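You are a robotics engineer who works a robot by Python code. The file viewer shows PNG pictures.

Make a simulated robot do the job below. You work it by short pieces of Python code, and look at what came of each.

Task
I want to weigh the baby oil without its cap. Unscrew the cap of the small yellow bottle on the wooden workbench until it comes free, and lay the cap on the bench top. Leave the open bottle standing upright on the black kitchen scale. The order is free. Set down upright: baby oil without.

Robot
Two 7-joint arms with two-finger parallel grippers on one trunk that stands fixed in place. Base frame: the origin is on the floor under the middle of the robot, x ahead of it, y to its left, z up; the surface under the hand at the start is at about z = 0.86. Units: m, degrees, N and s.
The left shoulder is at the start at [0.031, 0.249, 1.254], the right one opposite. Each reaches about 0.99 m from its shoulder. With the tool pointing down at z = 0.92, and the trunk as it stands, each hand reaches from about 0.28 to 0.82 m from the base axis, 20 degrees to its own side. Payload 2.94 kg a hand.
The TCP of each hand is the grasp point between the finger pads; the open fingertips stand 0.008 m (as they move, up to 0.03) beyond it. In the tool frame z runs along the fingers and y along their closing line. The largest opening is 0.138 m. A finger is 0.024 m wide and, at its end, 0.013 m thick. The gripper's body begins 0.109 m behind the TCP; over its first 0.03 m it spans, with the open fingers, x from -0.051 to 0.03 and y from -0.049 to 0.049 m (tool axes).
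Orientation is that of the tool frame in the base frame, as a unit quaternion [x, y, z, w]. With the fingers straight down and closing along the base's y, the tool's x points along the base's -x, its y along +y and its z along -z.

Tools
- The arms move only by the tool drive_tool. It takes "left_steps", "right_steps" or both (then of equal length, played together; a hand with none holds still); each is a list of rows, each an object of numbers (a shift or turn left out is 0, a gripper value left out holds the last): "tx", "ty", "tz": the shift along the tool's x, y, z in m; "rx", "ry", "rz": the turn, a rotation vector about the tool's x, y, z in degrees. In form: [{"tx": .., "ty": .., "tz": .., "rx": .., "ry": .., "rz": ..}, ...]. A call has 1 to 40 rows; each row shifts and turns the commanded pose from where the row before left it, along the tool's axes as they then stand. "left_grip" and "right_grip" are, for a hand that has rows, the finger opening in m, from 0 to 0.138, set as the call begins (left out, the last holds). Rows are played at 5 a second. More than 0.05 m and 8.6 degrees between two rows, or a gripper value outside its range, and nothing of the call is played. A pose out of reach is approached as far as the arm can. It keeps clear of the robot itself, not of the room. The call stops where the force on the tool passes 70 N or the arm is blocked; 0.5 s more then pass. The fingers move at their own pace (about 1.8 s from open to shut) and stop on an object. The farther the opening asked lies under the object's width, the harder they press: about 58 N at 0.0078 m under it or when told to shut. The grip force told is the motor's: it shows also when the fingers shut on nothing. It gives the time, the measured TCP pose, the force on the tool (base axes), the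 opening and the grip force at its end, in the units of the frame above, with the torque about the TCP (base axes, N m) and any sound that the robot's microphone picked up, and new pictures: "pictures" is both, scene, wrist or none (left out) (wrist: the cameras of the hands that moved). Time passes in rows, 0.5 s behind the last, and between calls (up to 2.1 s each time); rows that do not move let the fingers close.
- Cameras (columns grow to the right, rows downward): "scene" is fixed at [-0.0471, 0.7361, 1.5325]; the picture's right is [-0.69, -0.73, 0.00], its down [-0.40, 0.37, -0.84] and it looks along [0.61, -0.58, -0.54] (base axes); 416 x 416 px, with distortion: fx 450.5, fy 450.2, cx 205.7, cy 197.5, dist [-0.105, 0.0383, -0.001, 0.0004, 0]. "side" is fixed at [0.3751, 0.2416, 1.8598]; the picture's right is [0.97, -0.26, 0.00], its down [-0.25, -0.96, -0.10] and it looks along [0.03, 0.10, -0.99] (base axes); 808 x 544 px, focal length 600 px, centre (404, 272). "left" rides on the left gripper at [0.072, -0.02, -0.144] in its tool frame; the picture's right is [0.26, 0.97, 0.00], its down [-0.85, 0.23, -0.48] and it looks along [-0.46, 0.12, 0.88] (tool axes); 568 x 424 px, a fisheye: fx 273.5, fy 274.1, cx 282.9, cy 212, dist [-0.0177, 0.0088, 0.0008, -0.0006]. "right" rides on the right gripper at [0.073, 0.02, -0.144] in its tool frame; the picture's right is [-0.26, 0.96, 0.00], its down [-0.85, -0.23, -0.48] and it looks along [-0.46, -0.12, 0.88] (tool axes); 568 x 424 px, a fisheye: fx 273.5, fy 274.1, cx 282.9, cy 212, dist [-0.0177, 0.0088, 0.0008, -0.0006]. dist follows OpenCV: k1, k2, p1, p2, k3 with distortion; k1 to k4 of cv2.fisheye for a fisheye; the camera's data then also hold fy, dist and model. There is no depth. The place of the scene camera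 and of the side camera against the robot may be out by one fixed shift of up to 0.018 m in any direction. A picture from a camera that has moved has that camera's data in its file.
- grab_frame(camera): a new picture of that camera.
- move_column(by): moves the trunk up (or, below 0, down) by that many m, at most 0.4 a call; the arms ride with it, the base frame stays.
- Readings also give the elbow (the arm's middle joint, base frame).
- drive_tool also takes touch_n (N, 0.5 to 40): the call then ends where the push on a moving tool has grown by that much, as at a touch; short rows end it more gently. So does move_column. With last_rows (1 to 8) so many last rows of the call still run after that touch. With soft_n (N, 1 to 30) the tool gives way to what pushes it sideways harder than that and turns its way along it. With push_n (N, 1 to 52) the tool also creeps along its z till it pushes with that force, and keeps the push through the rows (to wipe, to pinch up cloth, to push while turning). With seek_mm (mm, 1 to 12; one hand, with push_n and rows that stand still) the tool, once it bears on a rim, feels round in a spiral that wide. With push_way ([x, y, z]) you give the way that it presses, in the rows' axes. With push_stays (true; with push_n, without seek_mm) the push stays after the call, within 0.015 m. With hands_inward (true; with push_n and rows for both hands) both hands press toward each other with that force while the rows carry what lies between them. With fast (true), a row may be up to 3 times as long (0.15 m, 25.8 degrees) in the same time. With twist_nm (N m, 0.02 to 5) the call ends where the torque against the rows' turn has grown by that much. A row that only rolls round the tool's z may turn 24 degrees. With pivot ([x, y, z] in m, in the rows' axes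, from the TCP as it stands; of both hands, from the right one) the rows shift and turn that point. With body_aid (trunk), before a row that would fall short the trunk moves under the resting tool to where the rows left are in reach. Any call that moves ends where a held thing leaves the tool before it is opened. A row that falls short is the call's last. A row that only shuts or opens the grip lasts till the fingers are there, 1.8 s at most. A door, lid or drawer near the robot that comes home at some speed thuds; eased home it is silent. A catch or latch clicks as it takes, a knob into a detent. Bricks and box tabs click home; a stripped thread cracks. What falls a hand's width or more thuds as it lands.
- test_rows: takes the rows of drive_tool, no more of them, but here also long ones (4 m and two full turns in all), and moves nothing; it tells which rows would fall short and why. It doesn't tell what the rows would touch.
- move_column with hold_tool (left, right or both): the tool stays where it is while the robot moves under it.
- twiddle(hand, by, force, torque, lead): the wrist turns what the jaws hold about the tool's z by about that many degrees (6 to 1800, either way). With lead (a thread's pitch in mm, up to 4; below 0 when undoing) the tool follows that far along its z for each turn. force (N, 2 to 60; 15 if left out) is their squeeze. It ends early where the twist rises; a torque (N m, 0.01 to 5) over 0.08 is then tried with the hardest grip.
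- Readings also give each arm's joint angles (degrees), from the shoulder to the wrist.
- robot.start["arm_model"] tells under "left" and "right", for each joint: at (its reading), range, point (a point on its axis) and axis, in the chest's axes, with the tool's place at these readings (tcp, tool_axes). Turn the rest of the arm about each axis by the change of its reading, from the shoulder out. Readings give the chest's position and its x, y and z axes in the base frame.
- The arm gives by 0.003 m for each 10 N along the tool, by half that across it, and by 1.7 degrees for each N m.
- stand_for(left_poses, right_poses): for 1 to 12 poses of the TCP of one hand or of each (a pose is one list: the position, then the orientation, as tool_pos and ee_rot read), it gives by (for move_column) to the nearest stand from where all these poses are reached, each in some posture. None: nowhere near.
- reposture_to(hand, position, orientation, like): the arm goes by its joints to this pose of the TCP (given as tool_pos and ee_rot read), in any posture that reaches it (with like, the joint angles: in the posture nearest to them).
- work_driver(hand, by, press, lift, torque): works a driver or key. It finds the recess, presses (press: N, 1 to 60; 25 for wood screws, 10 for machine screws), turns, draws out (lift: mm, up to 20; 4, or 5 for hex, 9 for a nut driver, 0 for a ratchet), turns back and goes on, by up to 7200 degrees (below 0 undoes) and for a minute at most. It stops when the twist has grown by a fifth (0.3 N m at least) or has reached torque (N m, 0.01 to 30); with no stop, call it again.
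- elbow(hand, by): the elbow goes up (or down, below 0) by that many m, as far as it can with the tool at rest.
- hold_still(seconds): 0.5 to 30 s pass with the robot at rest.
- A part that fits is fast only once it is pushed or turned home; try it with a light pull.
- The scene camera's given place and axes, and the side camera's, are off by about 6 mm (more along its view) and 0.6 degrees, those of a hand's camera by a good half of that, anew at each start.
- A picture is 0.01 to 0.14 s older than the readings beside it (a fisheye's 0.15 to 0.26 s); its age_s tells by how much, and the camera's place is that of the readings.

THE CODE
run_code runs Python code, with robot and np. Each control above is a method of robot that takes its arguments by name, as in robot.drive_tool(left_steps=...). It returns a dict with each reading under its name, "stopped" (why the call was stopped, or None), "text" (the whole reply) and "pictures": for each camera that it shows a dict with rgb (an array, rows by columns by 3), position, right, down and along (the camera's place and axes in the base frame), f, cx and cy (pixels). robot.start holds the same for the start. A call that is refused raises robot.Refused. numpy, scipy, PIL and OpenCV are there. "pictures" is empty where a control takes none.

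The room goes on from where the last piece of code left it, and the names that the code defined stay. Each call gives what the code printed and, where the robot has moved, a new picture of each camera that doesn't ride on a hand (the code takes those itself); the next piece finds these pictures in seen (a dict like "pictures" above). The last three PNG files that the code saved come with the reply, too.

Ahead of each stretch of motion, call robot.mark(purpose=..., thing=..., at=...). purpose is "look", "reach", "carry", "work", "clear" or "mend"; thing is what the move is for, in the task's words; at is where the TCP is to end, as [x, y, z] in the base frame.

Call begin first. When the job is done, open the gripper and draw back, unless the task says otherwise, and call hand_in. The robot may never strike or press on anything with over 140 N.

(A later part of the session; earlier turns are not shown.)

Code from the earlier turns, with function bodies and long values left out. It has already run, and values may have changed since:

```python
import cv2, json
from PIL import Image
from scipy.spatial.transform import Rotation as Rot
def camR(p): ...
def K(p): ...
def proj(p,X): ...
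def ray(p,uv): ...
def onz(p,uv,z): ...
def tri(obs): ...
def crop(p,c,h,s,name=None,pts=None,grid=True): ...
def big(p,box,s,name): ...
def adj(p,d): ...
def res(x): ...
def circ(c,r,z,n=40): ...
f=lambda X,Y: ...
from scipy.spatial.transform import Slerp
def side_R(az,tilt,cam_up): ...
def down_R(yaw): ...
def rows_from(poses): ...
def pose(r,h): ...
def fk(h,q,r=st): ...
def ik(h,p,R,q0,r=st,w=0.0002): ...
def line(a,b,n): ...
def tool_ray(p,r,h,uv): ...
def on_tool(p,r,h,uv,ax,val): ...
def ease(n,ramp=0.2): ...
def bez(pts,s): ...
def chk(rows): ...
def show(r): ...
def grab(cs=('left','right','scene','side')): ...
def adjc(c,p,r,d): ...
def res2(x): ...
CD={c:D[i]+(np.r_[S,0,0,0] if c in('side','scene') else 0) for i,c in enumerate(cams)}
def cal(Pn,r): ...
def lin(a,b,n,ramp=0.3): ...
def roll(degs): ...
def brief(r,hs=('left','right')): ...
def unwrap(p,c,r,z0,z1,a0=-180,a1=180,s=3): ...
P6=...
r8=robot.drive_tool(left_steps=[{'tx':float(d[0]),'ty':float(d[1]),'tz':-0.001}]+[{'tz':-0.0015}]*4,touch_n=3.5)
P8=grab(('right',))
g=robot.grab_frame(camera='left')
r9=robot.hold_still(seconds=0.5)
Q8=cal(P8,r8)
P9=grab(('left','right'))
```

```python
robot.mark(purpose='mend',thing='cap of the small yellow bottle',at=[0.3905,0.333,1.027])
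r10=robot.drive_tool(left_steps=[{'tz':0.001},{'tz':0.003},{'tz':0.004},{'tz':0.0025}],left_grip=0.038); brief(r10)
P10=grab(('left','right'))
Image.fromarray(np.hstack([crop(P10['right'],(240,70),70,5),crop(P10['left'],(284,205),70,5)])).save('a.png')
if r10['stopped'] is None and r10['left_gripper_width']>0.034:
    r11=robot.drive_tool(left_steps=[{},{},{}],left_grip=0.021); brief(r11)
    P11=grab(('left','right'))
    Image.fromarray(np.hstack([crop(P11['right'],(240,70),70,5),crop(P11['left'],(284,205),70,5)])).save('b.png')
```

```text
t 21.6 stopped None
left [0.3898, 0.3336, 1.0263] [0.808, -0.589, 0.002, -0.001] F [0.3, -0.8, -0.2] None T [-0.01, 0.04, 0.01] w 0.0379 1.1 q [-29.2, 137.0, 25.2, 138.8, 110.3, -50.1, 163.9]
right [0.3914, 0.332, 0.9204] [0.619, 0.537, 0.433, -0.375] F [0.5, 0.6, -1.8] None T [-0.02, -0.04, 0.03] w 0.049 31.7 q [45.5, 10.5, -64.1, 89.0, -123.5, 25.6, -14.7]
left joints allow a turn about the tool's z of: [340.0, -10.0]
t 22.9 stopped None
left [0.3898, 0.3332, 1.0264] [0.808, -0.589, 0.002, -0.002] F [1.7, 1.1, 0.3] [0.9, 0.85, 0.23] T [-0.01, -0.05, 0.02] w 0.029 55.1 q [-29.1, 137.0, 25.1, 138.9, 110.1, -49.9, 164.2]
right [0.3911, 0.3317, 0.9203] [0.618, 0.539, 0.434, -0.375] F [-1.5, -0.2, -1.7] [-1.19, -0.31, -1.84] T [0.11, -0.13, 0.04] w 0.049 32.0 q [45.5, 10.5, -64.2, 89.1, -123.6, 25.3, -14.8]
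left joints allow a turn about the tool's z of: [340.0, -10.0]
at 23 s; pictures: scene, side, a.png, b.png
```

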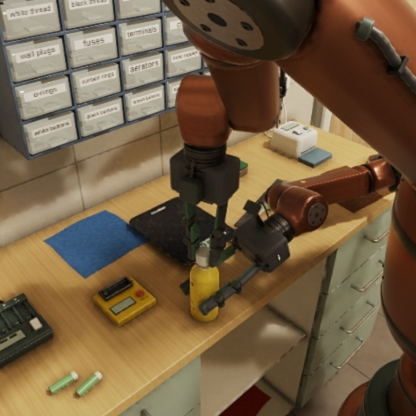

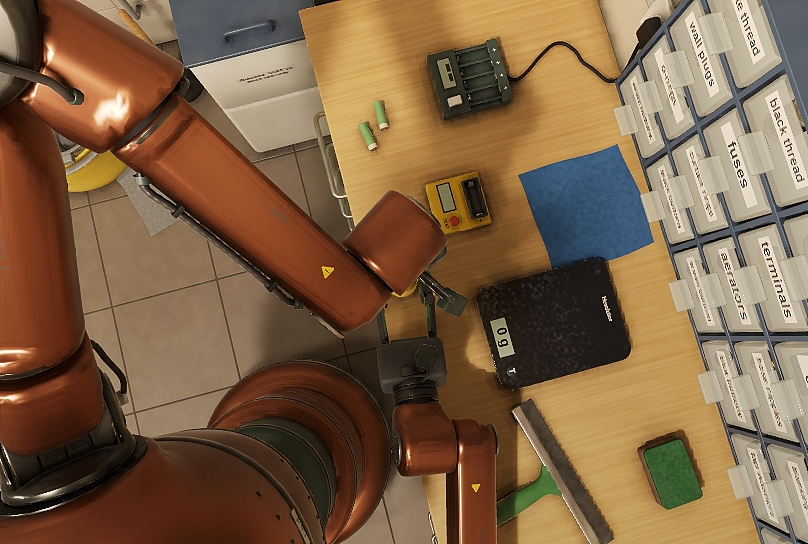

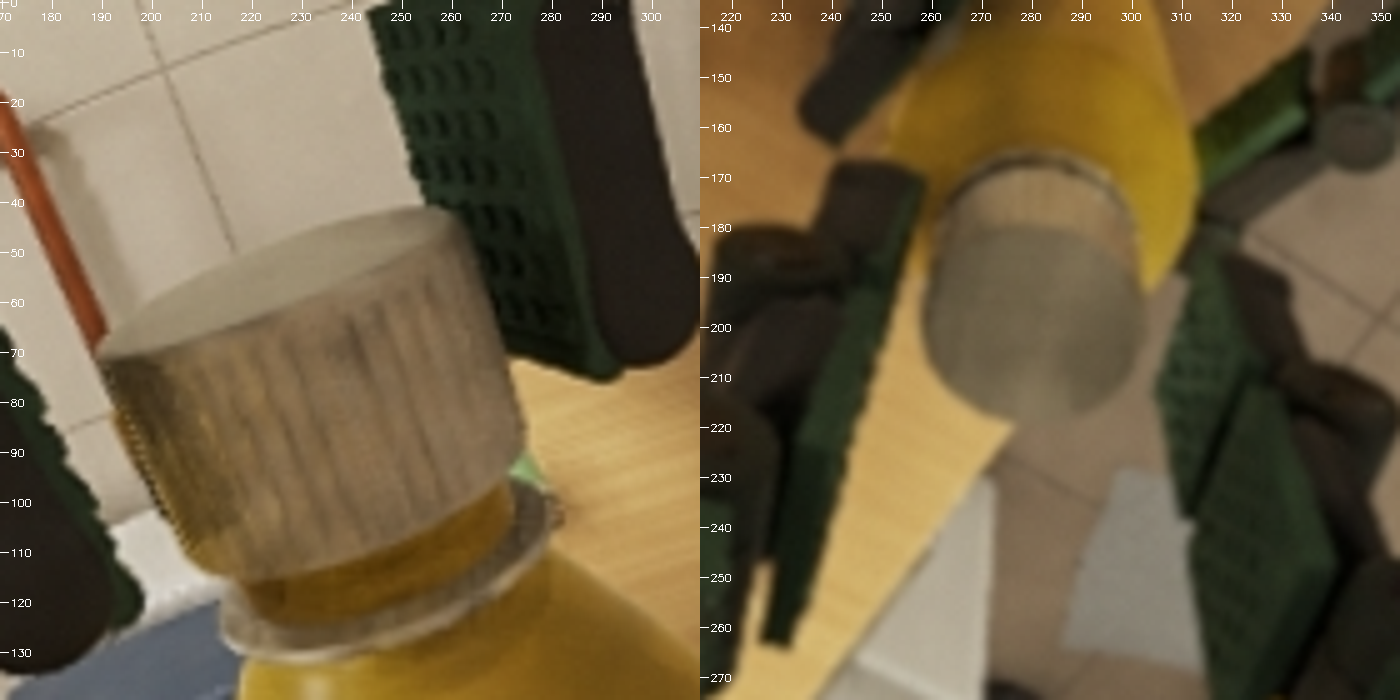

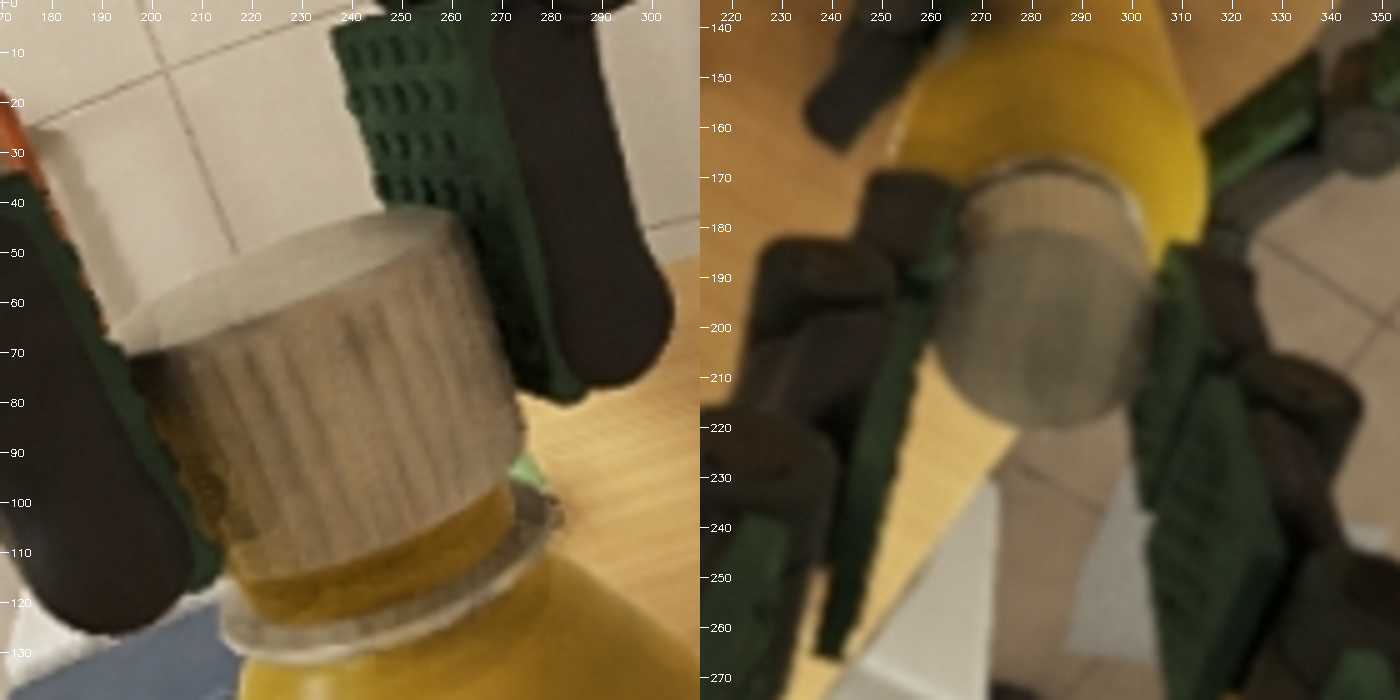

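```python
t,R=pose(r11,'left'); d=R.inv().apply([0.0005,0.0003,0])
robot.mark(purpose='carry',thing='cap of the small yellow bottle',at=[0.39,0.3335,1.054])
r12=robot.drive_tool(left_steps=[{'tx':float(d[0]),'ty':float(d[1]),'tz':-0.002},{'tz':-0.003}]+[{'tz':-0.0046}]*5,touch_n=6); brief(r12)
P12=grab(('left','right'))
Image.fromarray(np.hstack([crop(P12['right'],(240,70),70,5),crop(P12['left'],(284,195),70,5)])).save('a.png')
```

```text
t 24.3 stopped stopped in row 4 (left hand): the force on the tool changed by as much as was asked; the commanded pose now lies on the row's line, as far along as the tool got
left [0.3907, 0.3339, 1.0293] [0.808, -0.589, 0.001, -0.003] F [0.1, 1.6, 0.9] None T [0.01, -0.04, 0.02] w 0.029 54.5 q [-28.5, 136.8, 25.0, 138.9, 110.5, -50.5, 163.9]
right [0.3924, 0.334, 0.9223] [0.619, 0.539, 0.431, -0.374] F [-0.8, -1.3, -2.1] None T [0.06, -0.06, -0.03] w 0.049 31.9 q [45.6, 10.3, -63.8, 89.2, -124.0, 26.2, -14.3]
left joints allow a turn about the tool's z of: [340.0, -10.0]
stopped in row 4 (left hand): the force on the tool changed by as much as was asked; the commanded pose now lies on the row's line, as far along as the tool got
at 24 s; pictures: scene, side, a.png
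```

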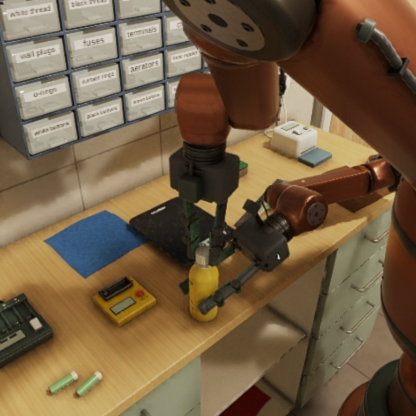

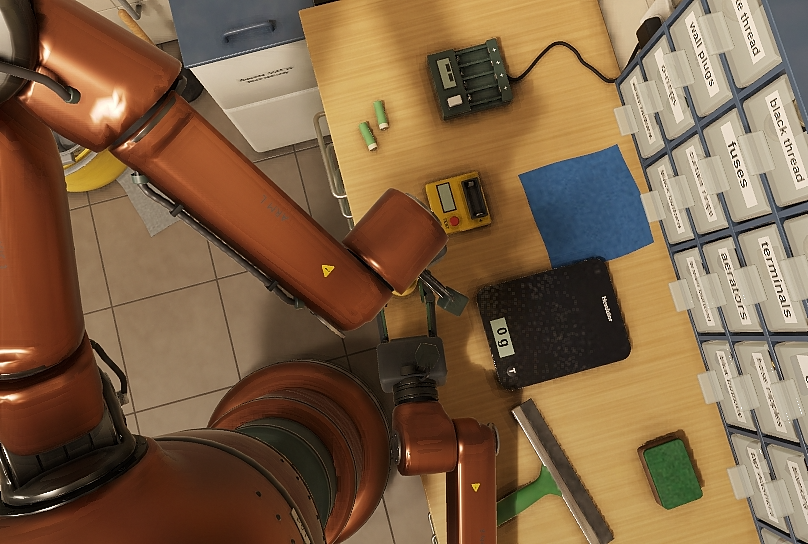

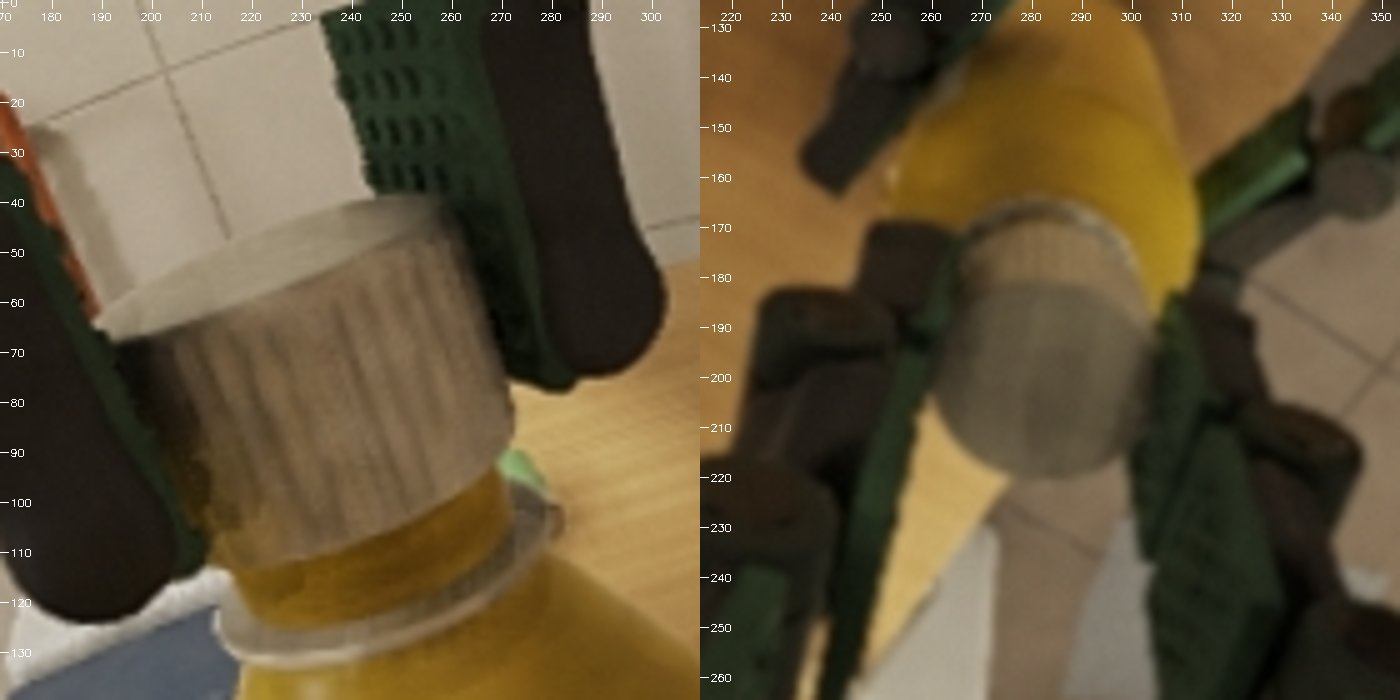

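```python
t,R=pose(r12,'right'); ax=R.inv().apply([0,0,-1.0])
rr=[dict(zip(('rx','ry','rz'),map(float,ax*a))) for a in(2.5,4.5,4.5,2.5)]+[{}]*9
ll=[{'rz':-1.5,'tz':-0.0003}]*4+[{'tz':-z} for z in(0.001,0.0015,0.0015,0.002,0.003,0.004,0.004,0.004,0.003)]
tr=robot.test_rows(left_steps=ll,right_steps=rr); print(tr['text'])
if 'every row' in tr['text']:
    robot.mark(purpose='mend',thing='cap of the small yellow bottle',at=[0.3907,0.334,1.054])
    r13=robot.drive_tool(left_steps=ll,right_steps=rr,touch_n=6); brief(r13)
    P13=grab(('left','right'))
    Image.fromarray(np.hstack([crop(P13['right'],(240,70),70,5),crop(P13['left'],(284,195),70,5)])).save('a.png')
```

```text
every row is in reach
t 27.7 stopped None
left [0.3908, 0.3328, 1.0558] [0.838, -0.546, 0.001, 0.0] F [0.2, -1.0, 0.1] None T [0.0, -0.01, 0.0] w 0.0286 54.2 q [-23.9, 135.9, 25.2, 137.9, 115.5, -54.3, 167.3]
right [0.3923, 0.3342, 0.9221] [0.679, 0.457, 0.478, -0.32] F [0.7, -0.4, -2.5] None T [0.0, 0.02, 0.04] w 0.0501 33.5 q [28.5, 1.9, -53.4, 98.2, -155.8, 38.9, -1.4]
left joints allow a turn about the tool's z of: [340.0, -10.0]
right joints allow a turn about the tool's z of: [40.0, -200.0]
at 28 s; pictures: scene, side, a.png
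```

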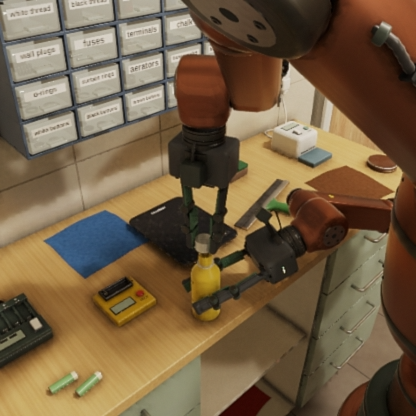

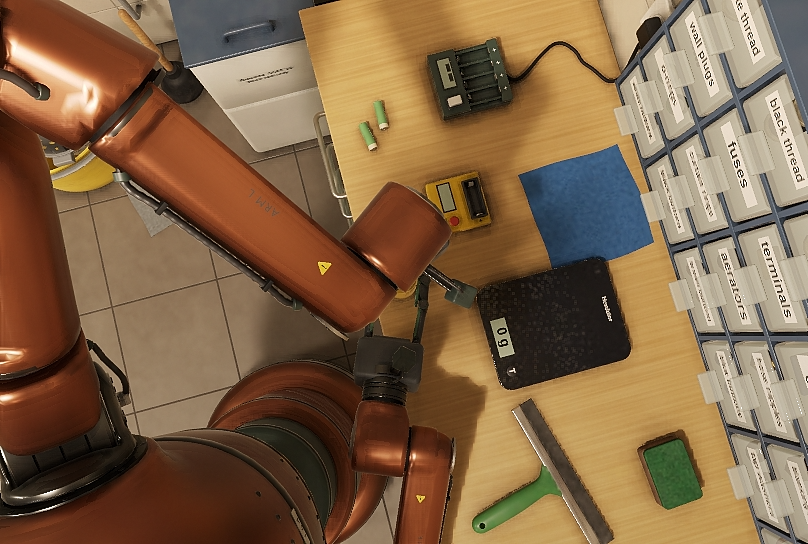

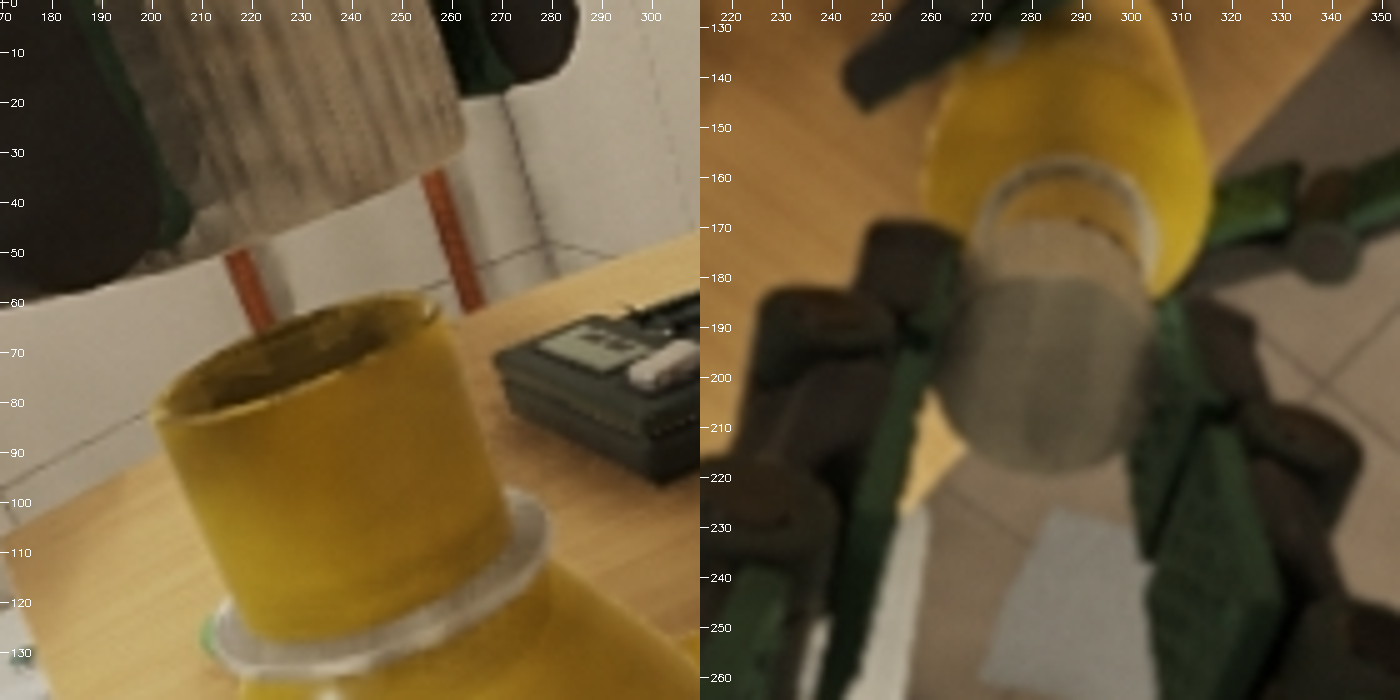

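```python
print(r13['right_elbow'],r13['left_elbow'])
aR=pose(r13,'right'); aL=pose(r13,'left')
SC=np.array([0.612,0.200]); CP=np.array([0.405,0.435])
RS=Rot.from_euler('z',-6,degrees=True)*aR[1]
N=18
eR=np.r_[SC,0.948]; eL=np.r_[CP,0.902]
sR=np.r_[0,0,ease(N-1,0.3)]; sL=ease(N,0.25)
slR=Slerp([0,1],Rot.concatenate([aR[1],RS])); 
psR=[(bez([aR[0],aR[0]+[0.008,-0.012,0.05],aR[0]+[0.07,-0.05,0.055],eR+[0,0,0.04],eR],u),slR(min(u,1))) for u in sR]
psL=[(bez([aL[0],aL[0]+[0.005,0.07,0.008],np.r_[CP+[0,0.005],1.04],np.r_[CP,0.97],eL],u),Rot.from_euler('z',-24*u,degrees=True)*aL[1]) for u in sL]
rR,rL=rows_from(psR),rows_from(psL); print(chk(rR),chk(rL))
q=r13['right_joint angles']
for (p_,R_),(pl,_) in zip(psR,psL):
    q,e=ik('right',p_,R_,q,r13); print(np.round(p_,3),np.round(pl,3),np.round(q),np.round(fk('right',q,r13)[2][3],3))
print(robot.test_rows(left_steps=rL,right_steps=rR)['text'])
```

```text
[0.2177, -0.2195, 0.9232] [0.1444, 0.5073, 1.5058]
(np.float64(0.0322), np.float64(0.5)) (np.float64(0.0192), np.float64(1.77))
[0.392 0.334 0.922] [0.391 0.333 1.056] [  29.    2.  -53.   98. -156.   39.   -1.] [ 0.218 -0.219  0.923]
[0.392 0.334 0.922] [0.391 0.335 1.056] [  29.    2.  -53.   98. -156.   39.   -1.] [ 0.218 -0.219  0.923]
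[0.392 0.334 0.922] [0.391 0.342 1.057] [  29.    2.  -53.   98. -156.   39.   -1.] [ 0.218 -0.219  0.923]
[0.393 0.334 0.924] [0.392 0.352 1.057] [  29.    2.  -53.   98. -156.   39.   -1.] [ 0.218 -0.219  0.923]
[0.394 0.332 0.928] [0.394 0.366 1.057] [  29.    2.  -53.   99. -156.   40.   -1.] [ 0.219 -0.219  0.923]
[0.396 0.33  0.936] [0.396 0.382 1.054] [  29.    2.  -52.  100. -156.   41.   -1.] [ 0.22  -0.22   0.924]
[0.402 0.325 0.944] [0.397 0.395 1.049] [  29.    2.  -51.  101. -155.   42.   -1.] [ 0.224 -0.221  0.926]
[0.413 0.317 0.953] [0.399 0.406 1.042] [  30.    3.  -50.  101. -154.   43.   -1.] [ 0.231 -0.226  0.93 ]
[0.43  0.306 0.962] [0.4   0.415 1.032] [  32.    4.  -49.  101. -152.   43.   -1.] [ 0.241 -0.234  0.935]
[0.451 0.293 0.968] [0.402 0.422 1.021] [  34.    6.  -47.  101. -149.   43.   -2.] [ 0.254 -0.244  0.942]
[0.476 0.278 0.972] [0.403 0.428 1.007] [  36.    8.  -46.   99. -145.   42.   -3.] [ 0.267 -0.256  0.952]
[0.503 0.262 0.974] [0.404 0.431 0.992] [  38.   11.  -45.   97. -141.   40.   -5.] [ 0.281 -0.269  0.962]
[0.531 0.246 0.975] [0.404 0.434 0.975] [  40.   13.  -44.   94. -136.   38.   -7.] [ 0.293 -0.282  0.974]
[0.558 0.231 0.973] [0.405 0.435 0.957] [  42.   15.  -44.   91. -130.   35.  -11.] [ 0.304 -0.293  0.985]
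[0.582 0.217 0.97 ] [0.405 0.435 0.937] [  43.   17.  -44.   87. -125.   32.  -15.] [ 0.312 -0.302  0.994]
[0.598 0.208 0.964] [0.405 0.435 0.922] [  44.   18.  -45.   85. -121.   30.  -18.] [ 0.316 -0.306  0.999]
[0.607 0.203 0.958] [0.405 0.435 0.911] [  44.   18.  -45.   83. -118.   29.  -20.] [ 0.318 -0.308  1.001]
[0.611 0.201 0.953] [0.405 0.435 0.904] [  44.   18.  -46.   82. -117.   28.  -22.] [ 0.317 -0.308  1.   ]
[0.612 0.2   0.949] [0.405 0.435 0.902] [  44.   18.  -46.   81. -117.   28.  -22.] [ 0.316 -0.308  0.999]
Traceback (most recent call last):
  File "code26", line 16, in <module>
    print(robot.test_rows(left_steps=rL,right_steps=rR)['text'])
          ~~~~~~~~~~~~~~~^^^^^^^^^^^^^^^^^^^^^^^^^^^^^^
Refused: give rows for one hand, or as many for the one as for the other
at 28 s; pictures: none, as the robot has not moved
```

```python
psR=psR[1:]; rR=rows_from(psR); print(len(rR),len(rL))
tr=robot.test_rows(left_steps=rL,right_steps=rR); print(tr['text'])
if 'every row' in tr['text']:
    robot.mark(purpose='carry',thing='open bottle to the black kitchen scale, cap to the bench top',at=[float(v) for v in eR])
    r14=robot.drive_tool(left_steps=rL,right_steps=rR); brief(r14); print(r14['right_elbow'])
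    P14=grab(('left','right'))
    for c in('left','right'): Image.fromarray(P14[c]['rgb']).resize((1136,848),Image.LANCZOS).save(c+'.png')
```

```text
18 18
every row is in reach
t 31.8 stopped None
left [0.4066, 0.4377, 0.9017] [-0.706, 0.708, -0.002, 0.0] F [0.9, -0.1, -0.2] None T [0.0, 0.01, -0.01] w 0.0286 54.8 q [-52.5, 136.6, 19.8, 126.4, 95.1, -35.2, 138.5]
right [0.6111, 0.2, 0.9484] [0.702, 0.422, 0.492, -0.296] F [-0.8, 0.0, -1.4] None T [-0.01, 0.04, 0.01] w 0.0501 33.6 q [44.4, 18.7, -46.4, 81.4, -116.7, 27.7, -21.7]
left joints allow a turn about the tool's z of: [310.0, -30.0]
right joints allow a turn about the tool's z of: [140.0, -230.0]
[0.315, -0.3085, 1.0018]
at 32 s; pictures: scene, side, left.png, right.png
```

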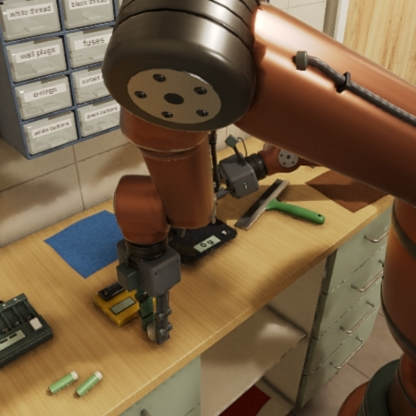

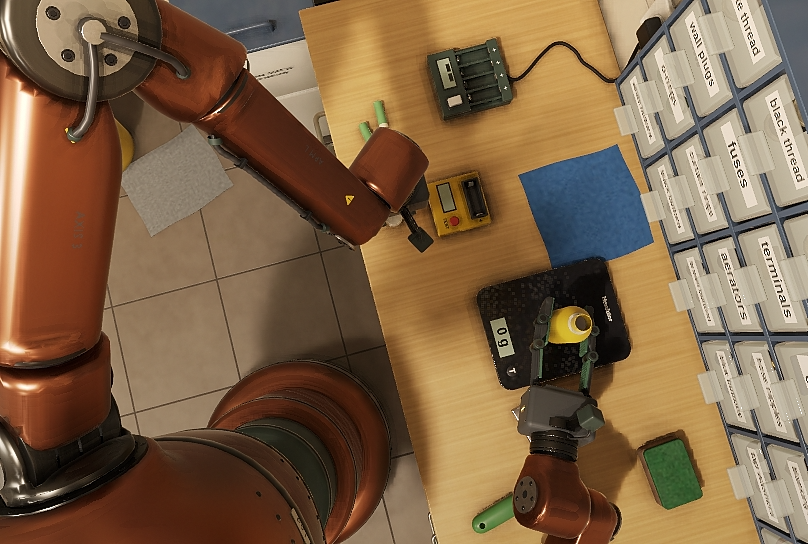

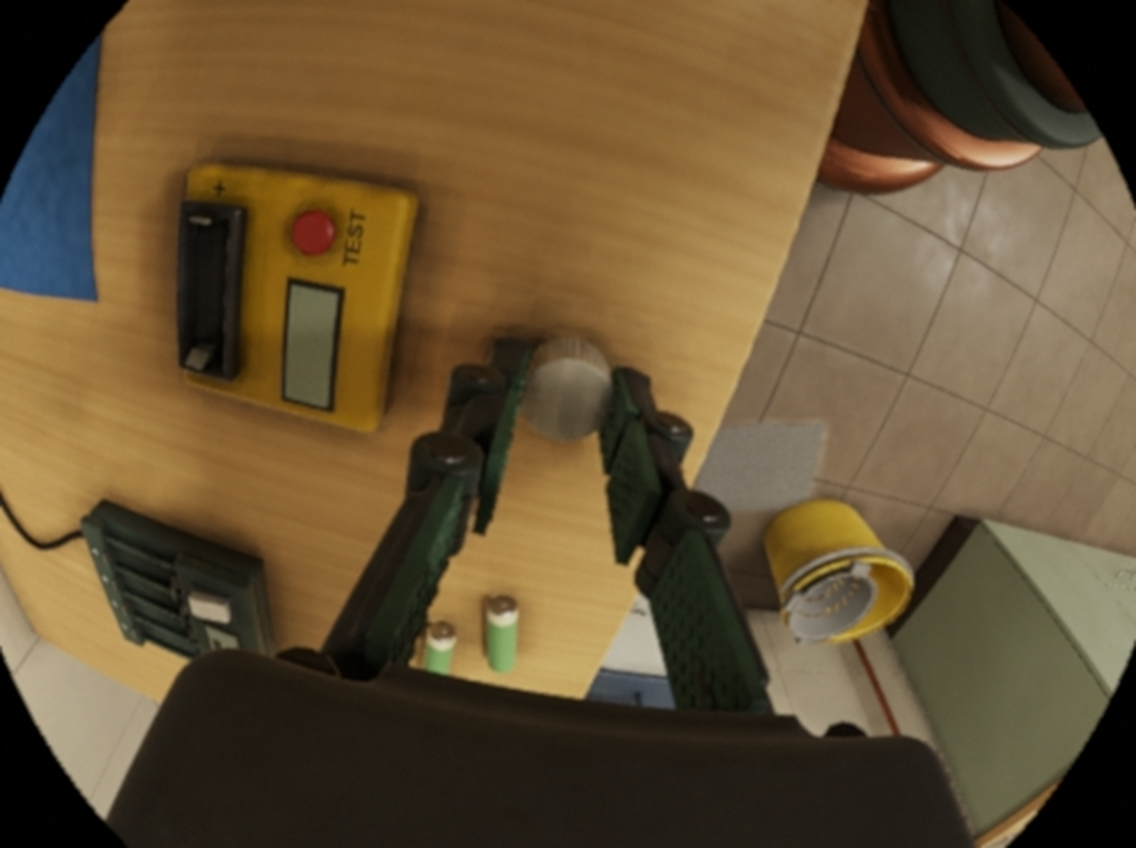

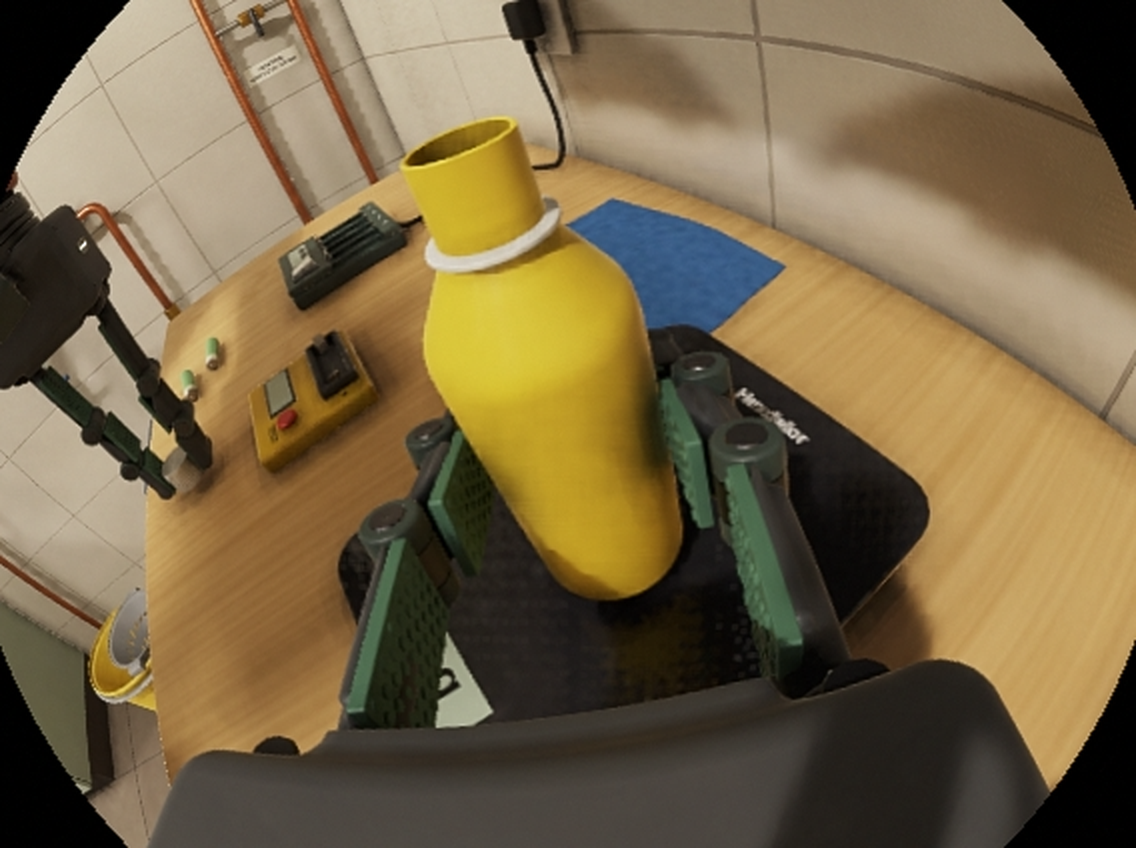

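```python
def sil(p,box):
    im=p['rgb']; hsv=cv2.cvtColor(im,cv2.COLOR_RGB2HSV); return hsv
Q14=cal(P14,r14)
def circ3(c,ax,r,h,n=80):
    ax=ax/np.linalg.norm(ax); u=np.cross(ax,[1,0,0]); u/=np.linalg.norm(u); v=np.cross(ax,u); t=np.linspace(0,2*np.pi,n,endpoint=False)
    return c+ax*h+r*(np.outer(np.cos(t),u)+np.outer(np.sin(t),v))
# bottle pose in the right tool frame at r8 (upright), carried over
t8,R8=pose(r8,'right'); t14,R14=pose(r14,'right')
c8=np.array([0.3925,0.3316,0.8618]); cT=R8.inv().apply(c8-t8); aT=R8.inv().apply([0,0,1.])
c=R14.apply(cT)+t14; ax=R14.apply(aT); print(c,ax)
prof3=[(0.0145,0.1275),(0.0255,0.103),(0.0255,0.003)]
a=crop(Q8['right'],(275,180),125,3,pts=proj(Q8['right'],np.vstack([circ3(c8,np.array([0,0,1.]),r,h) for r,h in prof3])))
b=crop(Q14['right'],(275,180),125,3,pts=proj(Q14['right'],np.vstack([circ3(c,ax,r,h) for r,h in prof3])))
Image.fromarray(np.hstack([a,b])).save('a.png')
Qs=adj(seen['side'],CD['side'])
crop(Qs,(570,325),40,10,'b.png',pts=proj(Qs,np.vstack([circ3(c,ax,r,h,40) for r,h in prof3+[(0.012,0.148)]])));
```

```text
[0.61227516 0.19976465 0.88969988] [-0.00138195 -0.00456065  0.99998865]
at 32 s; pictures: a.png, b.png
```

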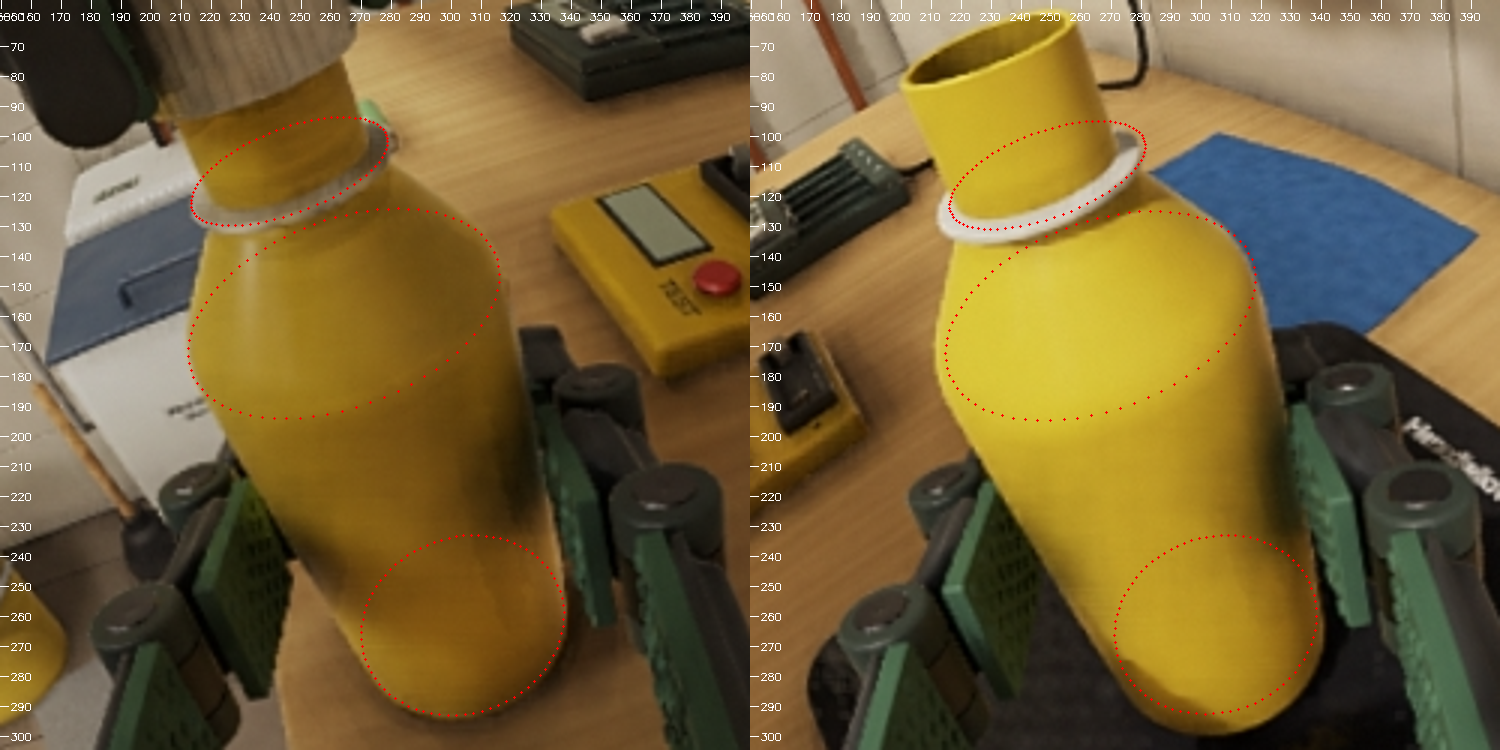

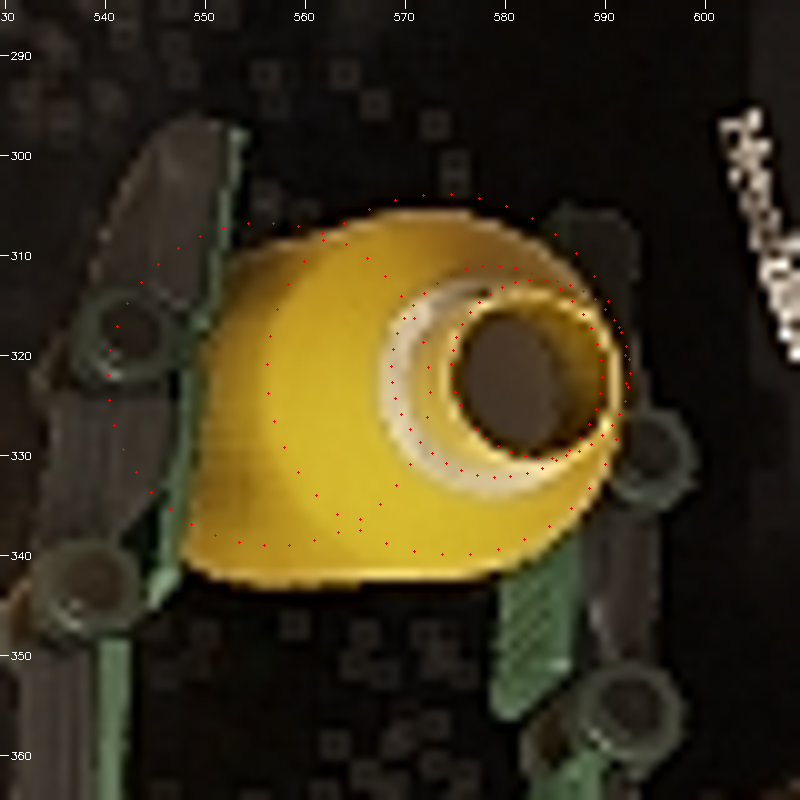

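```python
a=pose(r14,'right'); Rn=a[1]*Rot.from_euler('y',1.5,degrees=True); sl=Slerp([0,1],Rot.concatenate([a[1],Rn]))
dz=[0,0.003,0.006,0.008,0.010,0.012,0.014,0.016,0.018]
ps=[(a[0]-[0,0,z],sl(min(1,i/2))) for i,z in enumerate(dz)]
robot.mark(purpose='carry',thing='open bottle onto the black kitchen scale',at=[0.611,0.2,0.938])
r15=robot.drive_tool(right_steps=rows_from(ps),touch_n=2.5); brief(r15)
robot.mark(purpose='carry',thing='cap onto the bench top',at=[0.4066,0.4377,0.892])
r16=robot.drive_tool(left_steps=[{'tz':z} for z in(0.003,0.003,0.002,0.002,0.002,0.002,0.002)],touch_n=2.5); brief(r16)
P16=grab(('left','right','side','scene'))
Image.fromarray(P16['right']['rgb']).resize((1136,848),Image.LANCZOS).save('right.png')
Image.fromarray(np.hstack([crop(P16['side'],(545,325),70,5),crop(P16['scene'],(160,325),35,10)])).save('a.png')
```

```text
t 33.8 stopped stopped in row 7 (right hand): the force on the tool changed by as much as was asked; the commanded pose now lies on the row's line, as far along as the tool got
left [0.4064, 0.4377, 0.9017] [-0.706, 0.708, -0.001, -0.001] F [0.0, -0.6, -0.4] None T [0.02, 0.01, 0.0] w 0.0286 54.5 q [-52.5, 136.6, 19.7, 126.4, 95.1, -35.2, 138.5]
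right [0.6123, 0.2008, 0.9382] [0.695, 0.42, 0.501, -0.299] F [-0.2, -0.3, -2.1] None T [0.0, 0.03, 0.03] w 0.0501 34.0 q [43.5, 18.7, -47.7, 79.8, -113.5, 24.3, -25.8]
right joints allow a turn about the tool's z of: [150.0, -230.0]
stopped in row 7 (right hand): the force on the tool changed by as much as was asked; the commanded pose now lies on the row's line, as far along as the tool got
t 35.3 stopped stopped in row 5 (left hand): the force on the tool changed by as much as was asked; the commanded pose now lies on the row's line, as far along as the tool got
left [0.4062, 0.4368, 0.8913] [-0.705, 0.709, -0.002, 0.0] F [-0.2, -0.5, 1.3] None T [-0.03, -0.01, 0.01] w 0.0286 54.6 q [-54.5, 137.7, 20.1, 125.8, 93.9, -33.5, 139.6]
right [0.6124, 0.2008, 0.9384] [0.696, 0.42, 0.501, -0.298] F [0.1, 0.6, -2.0] None T [-0.02, -0.04, 0.02] w 0.0501 33.3 q [43.5, 18.7, -47.7, 79.8, -113.5, 24.2, -25.9]
left joints allow a turn about the tool's z of: [310.0, -30.0]
stopped in row 5 (left hand): the force on the tool changed by as much as was asked; the commanded pose now lies on the row's line, as far along as the tool got
at 35 s; pictures: scene, side, right.png, a.png
```

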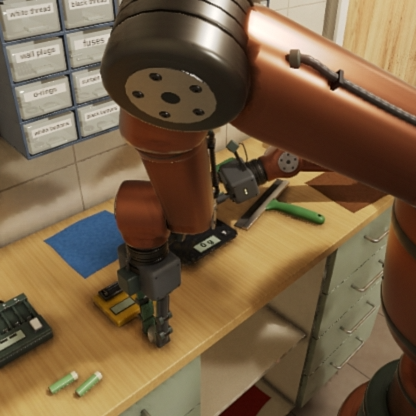

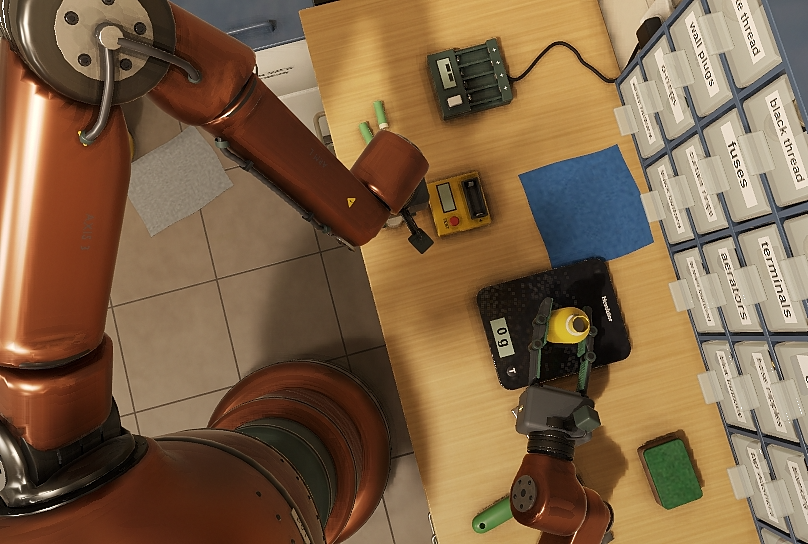

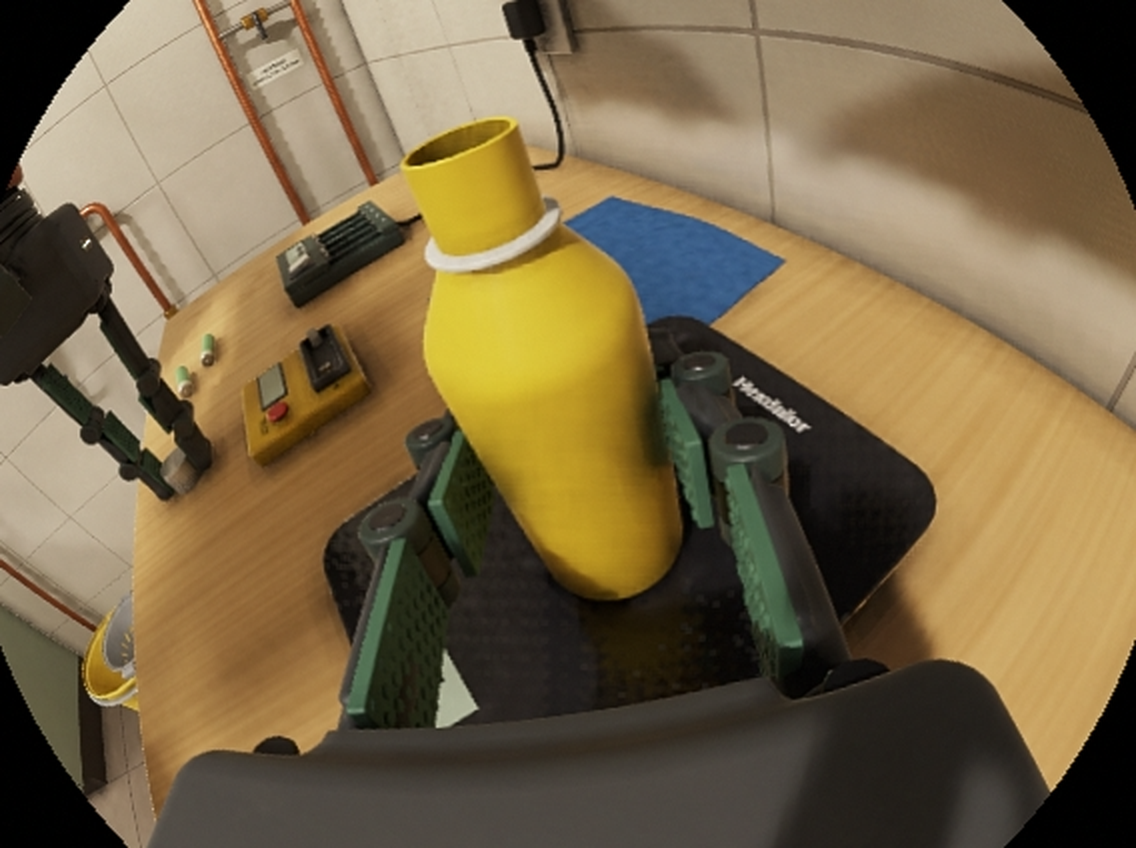

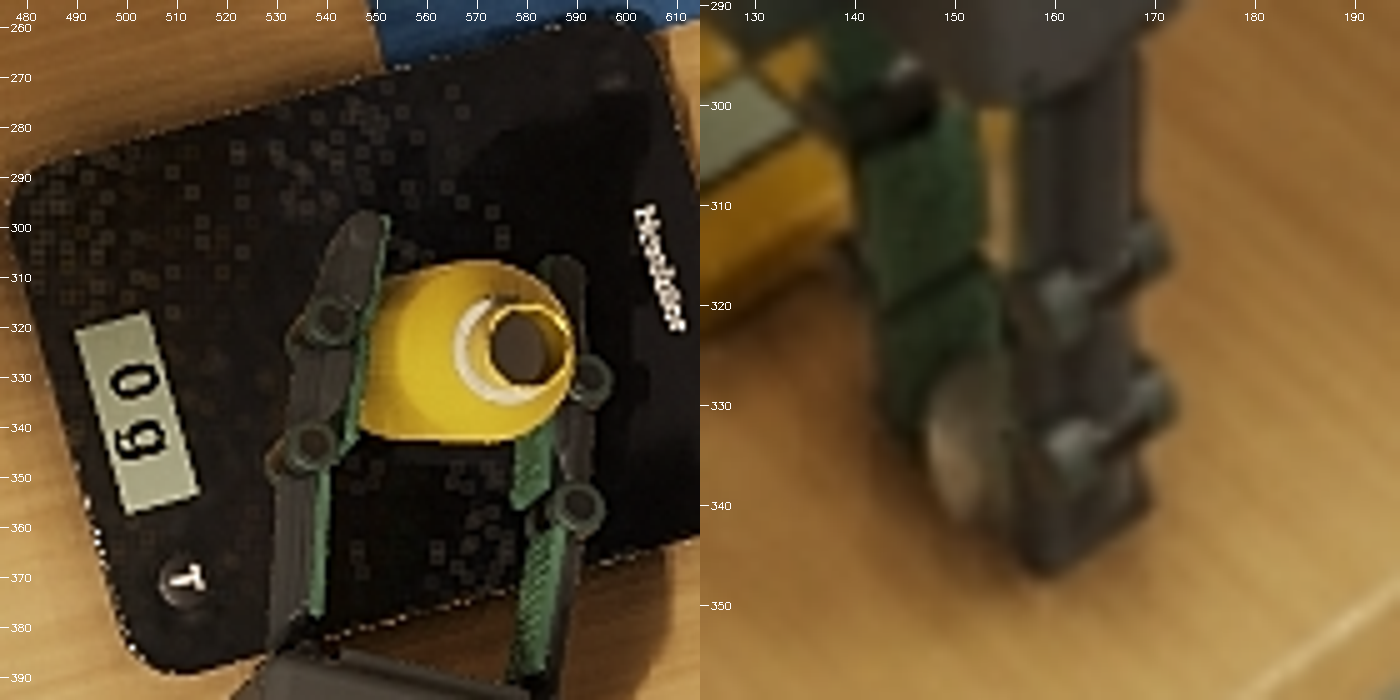

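```python
a=pose(r16,'right')
robot.mark(purpose='carry',thing='open bottle onto the black kitchen scale',at=[0.6124,0.2008,0.937])
r17=robot.drive_tool(right_steps=rows_from([a,(a[0]-[0,0,0.0012],a[1])])); brief(r17)
P17=grab(('side',)); crop(P17['side'],(545,325),70,5,'a.png');
```

```text
t 35.8 stopped None
left [0.4062, 0.4368, 0.8913] [-0.707, 0.708, -0.002, 0.0] F [0.0, -0.8, 1.5] None T [0.01, 0.01, -0.02] w 0.0286 54.5 q [-54.5, 137.7, 20.1, 125.8, 93.9, -33.5, 139.6]
right [0.612, 0.2006, 0.9382] [0.695, 0.42, 0.501, -0.298] F [0.4, -1.1, 0.9] None T [-0.03, -0.02, 0.0] w 0.0501 34.0 q [43.5, 18.7, -47.7, 79.9, -113.5, 24.1, -25.9]
right joints allow a turn about the tool's z of: [150.0, -230.0]
at 36 s; pictures: scene, side, a.png
```

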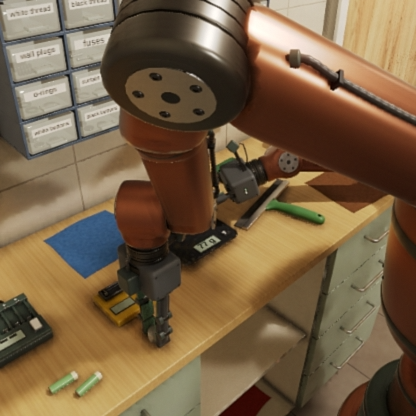

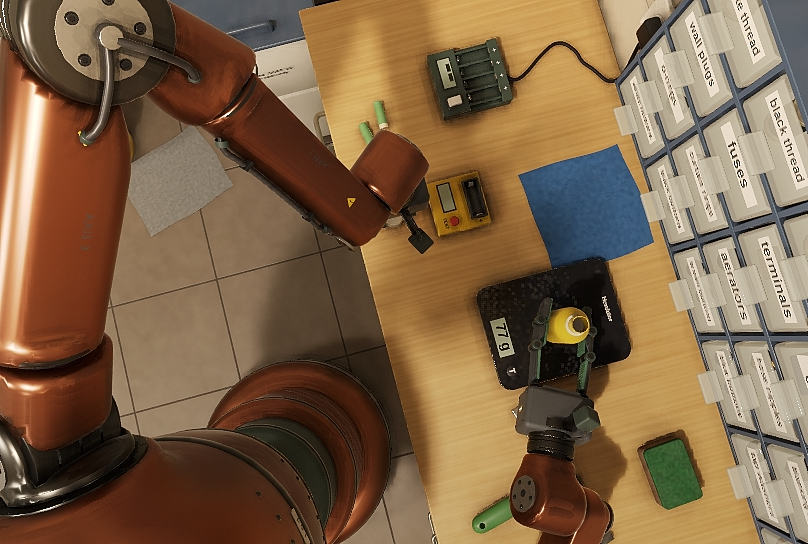

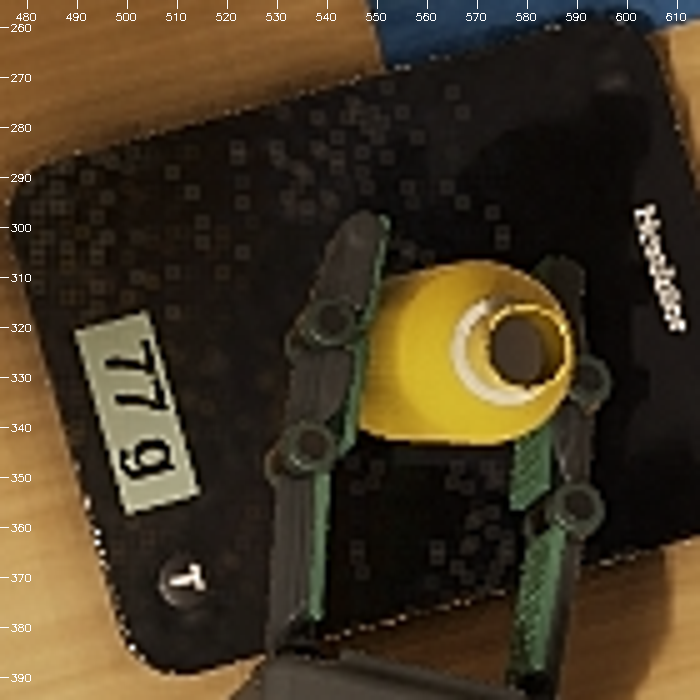

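```python
aR=pose(r17,'right'); aL=pose(r17,'left'); z=aR[1].apply([0,0,1]); h=np.r_[z[:2],0]; h/=np.linalg.norm(h)
s=np.r_[0,0,0,ease(10,0.35)]
eR=aR[0]-0.14*h+[0,0,0.07]; eL=aL[0]+[0.005,0.03,0.17]
psR=[(bez([aR[0],aR[0]-0.09*h+[0,0,0.02],eR],u),aR[1]) for u in s]
psL=[(bez([aL[0],aL[0]+[0,0,0.1],eL],u),aL[1]) for u in s]
rR,rL=rows_from(psR),rows_from(psL); print(chk(rR),chk(rL))
tr=robot.test_rows(left_steps=rL,right_steps=rR); print(tr['text'])
if 'every row' in tr['text']:
    robot.mark(purpose='clear',thing='open bottle and its cap',at=[float(v) for v in eR])
    r18=robot.drive_tool(left_steps=rL,right_steps=rR,left_grip=0.055,right_grip=0.095); brief(r18)
    P18=grab()
    for c in('left','right'): Image.fromarray(P18[c]['rgb']).resize((1136,848),Image.LANCZOS).save(c+'.png')
    Image.fromarray(np.hstack([crop(P18['side'],(545,325),80,5),crop(P18['scene'],(175,260),100,4)])).save('a.png')
```

```text
(np.float64(0.0256), np.float64(0.0)) (np.float64(0.0281), np.float64(0.0))
every row is in reach
t 40.1 stopped None
left [0.4115, 0.4665, 1.061] [-0.707, 0.708, -0.002, 0.0] F [-0.3, -0.2, 0.8] None T [0.02, 0.01, -0.02] w 0.0552 0.7 q [-13.7, 117.4, 12.7, 125.9, 110.1, -70.8, 125.1]
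right [0.5443, 0.0775, 1.0078] [0.695, 0.42, 0.502, -0.298] F [0.0, 0.3, 0.0] None T [0.0, 0.0, -0.02] w 0.095 0.0 q [34.4, 36.5, -38.6, 107.6, -115.6, 34.2, -15.1]
left joints allow a turn about the tool's z of: [290.0, -60.0]
right joints allow a turn about the tool's z of: [200.0, -230.0]
at 40 s; pictures: scene, side, left.png, right.png, a.png
```

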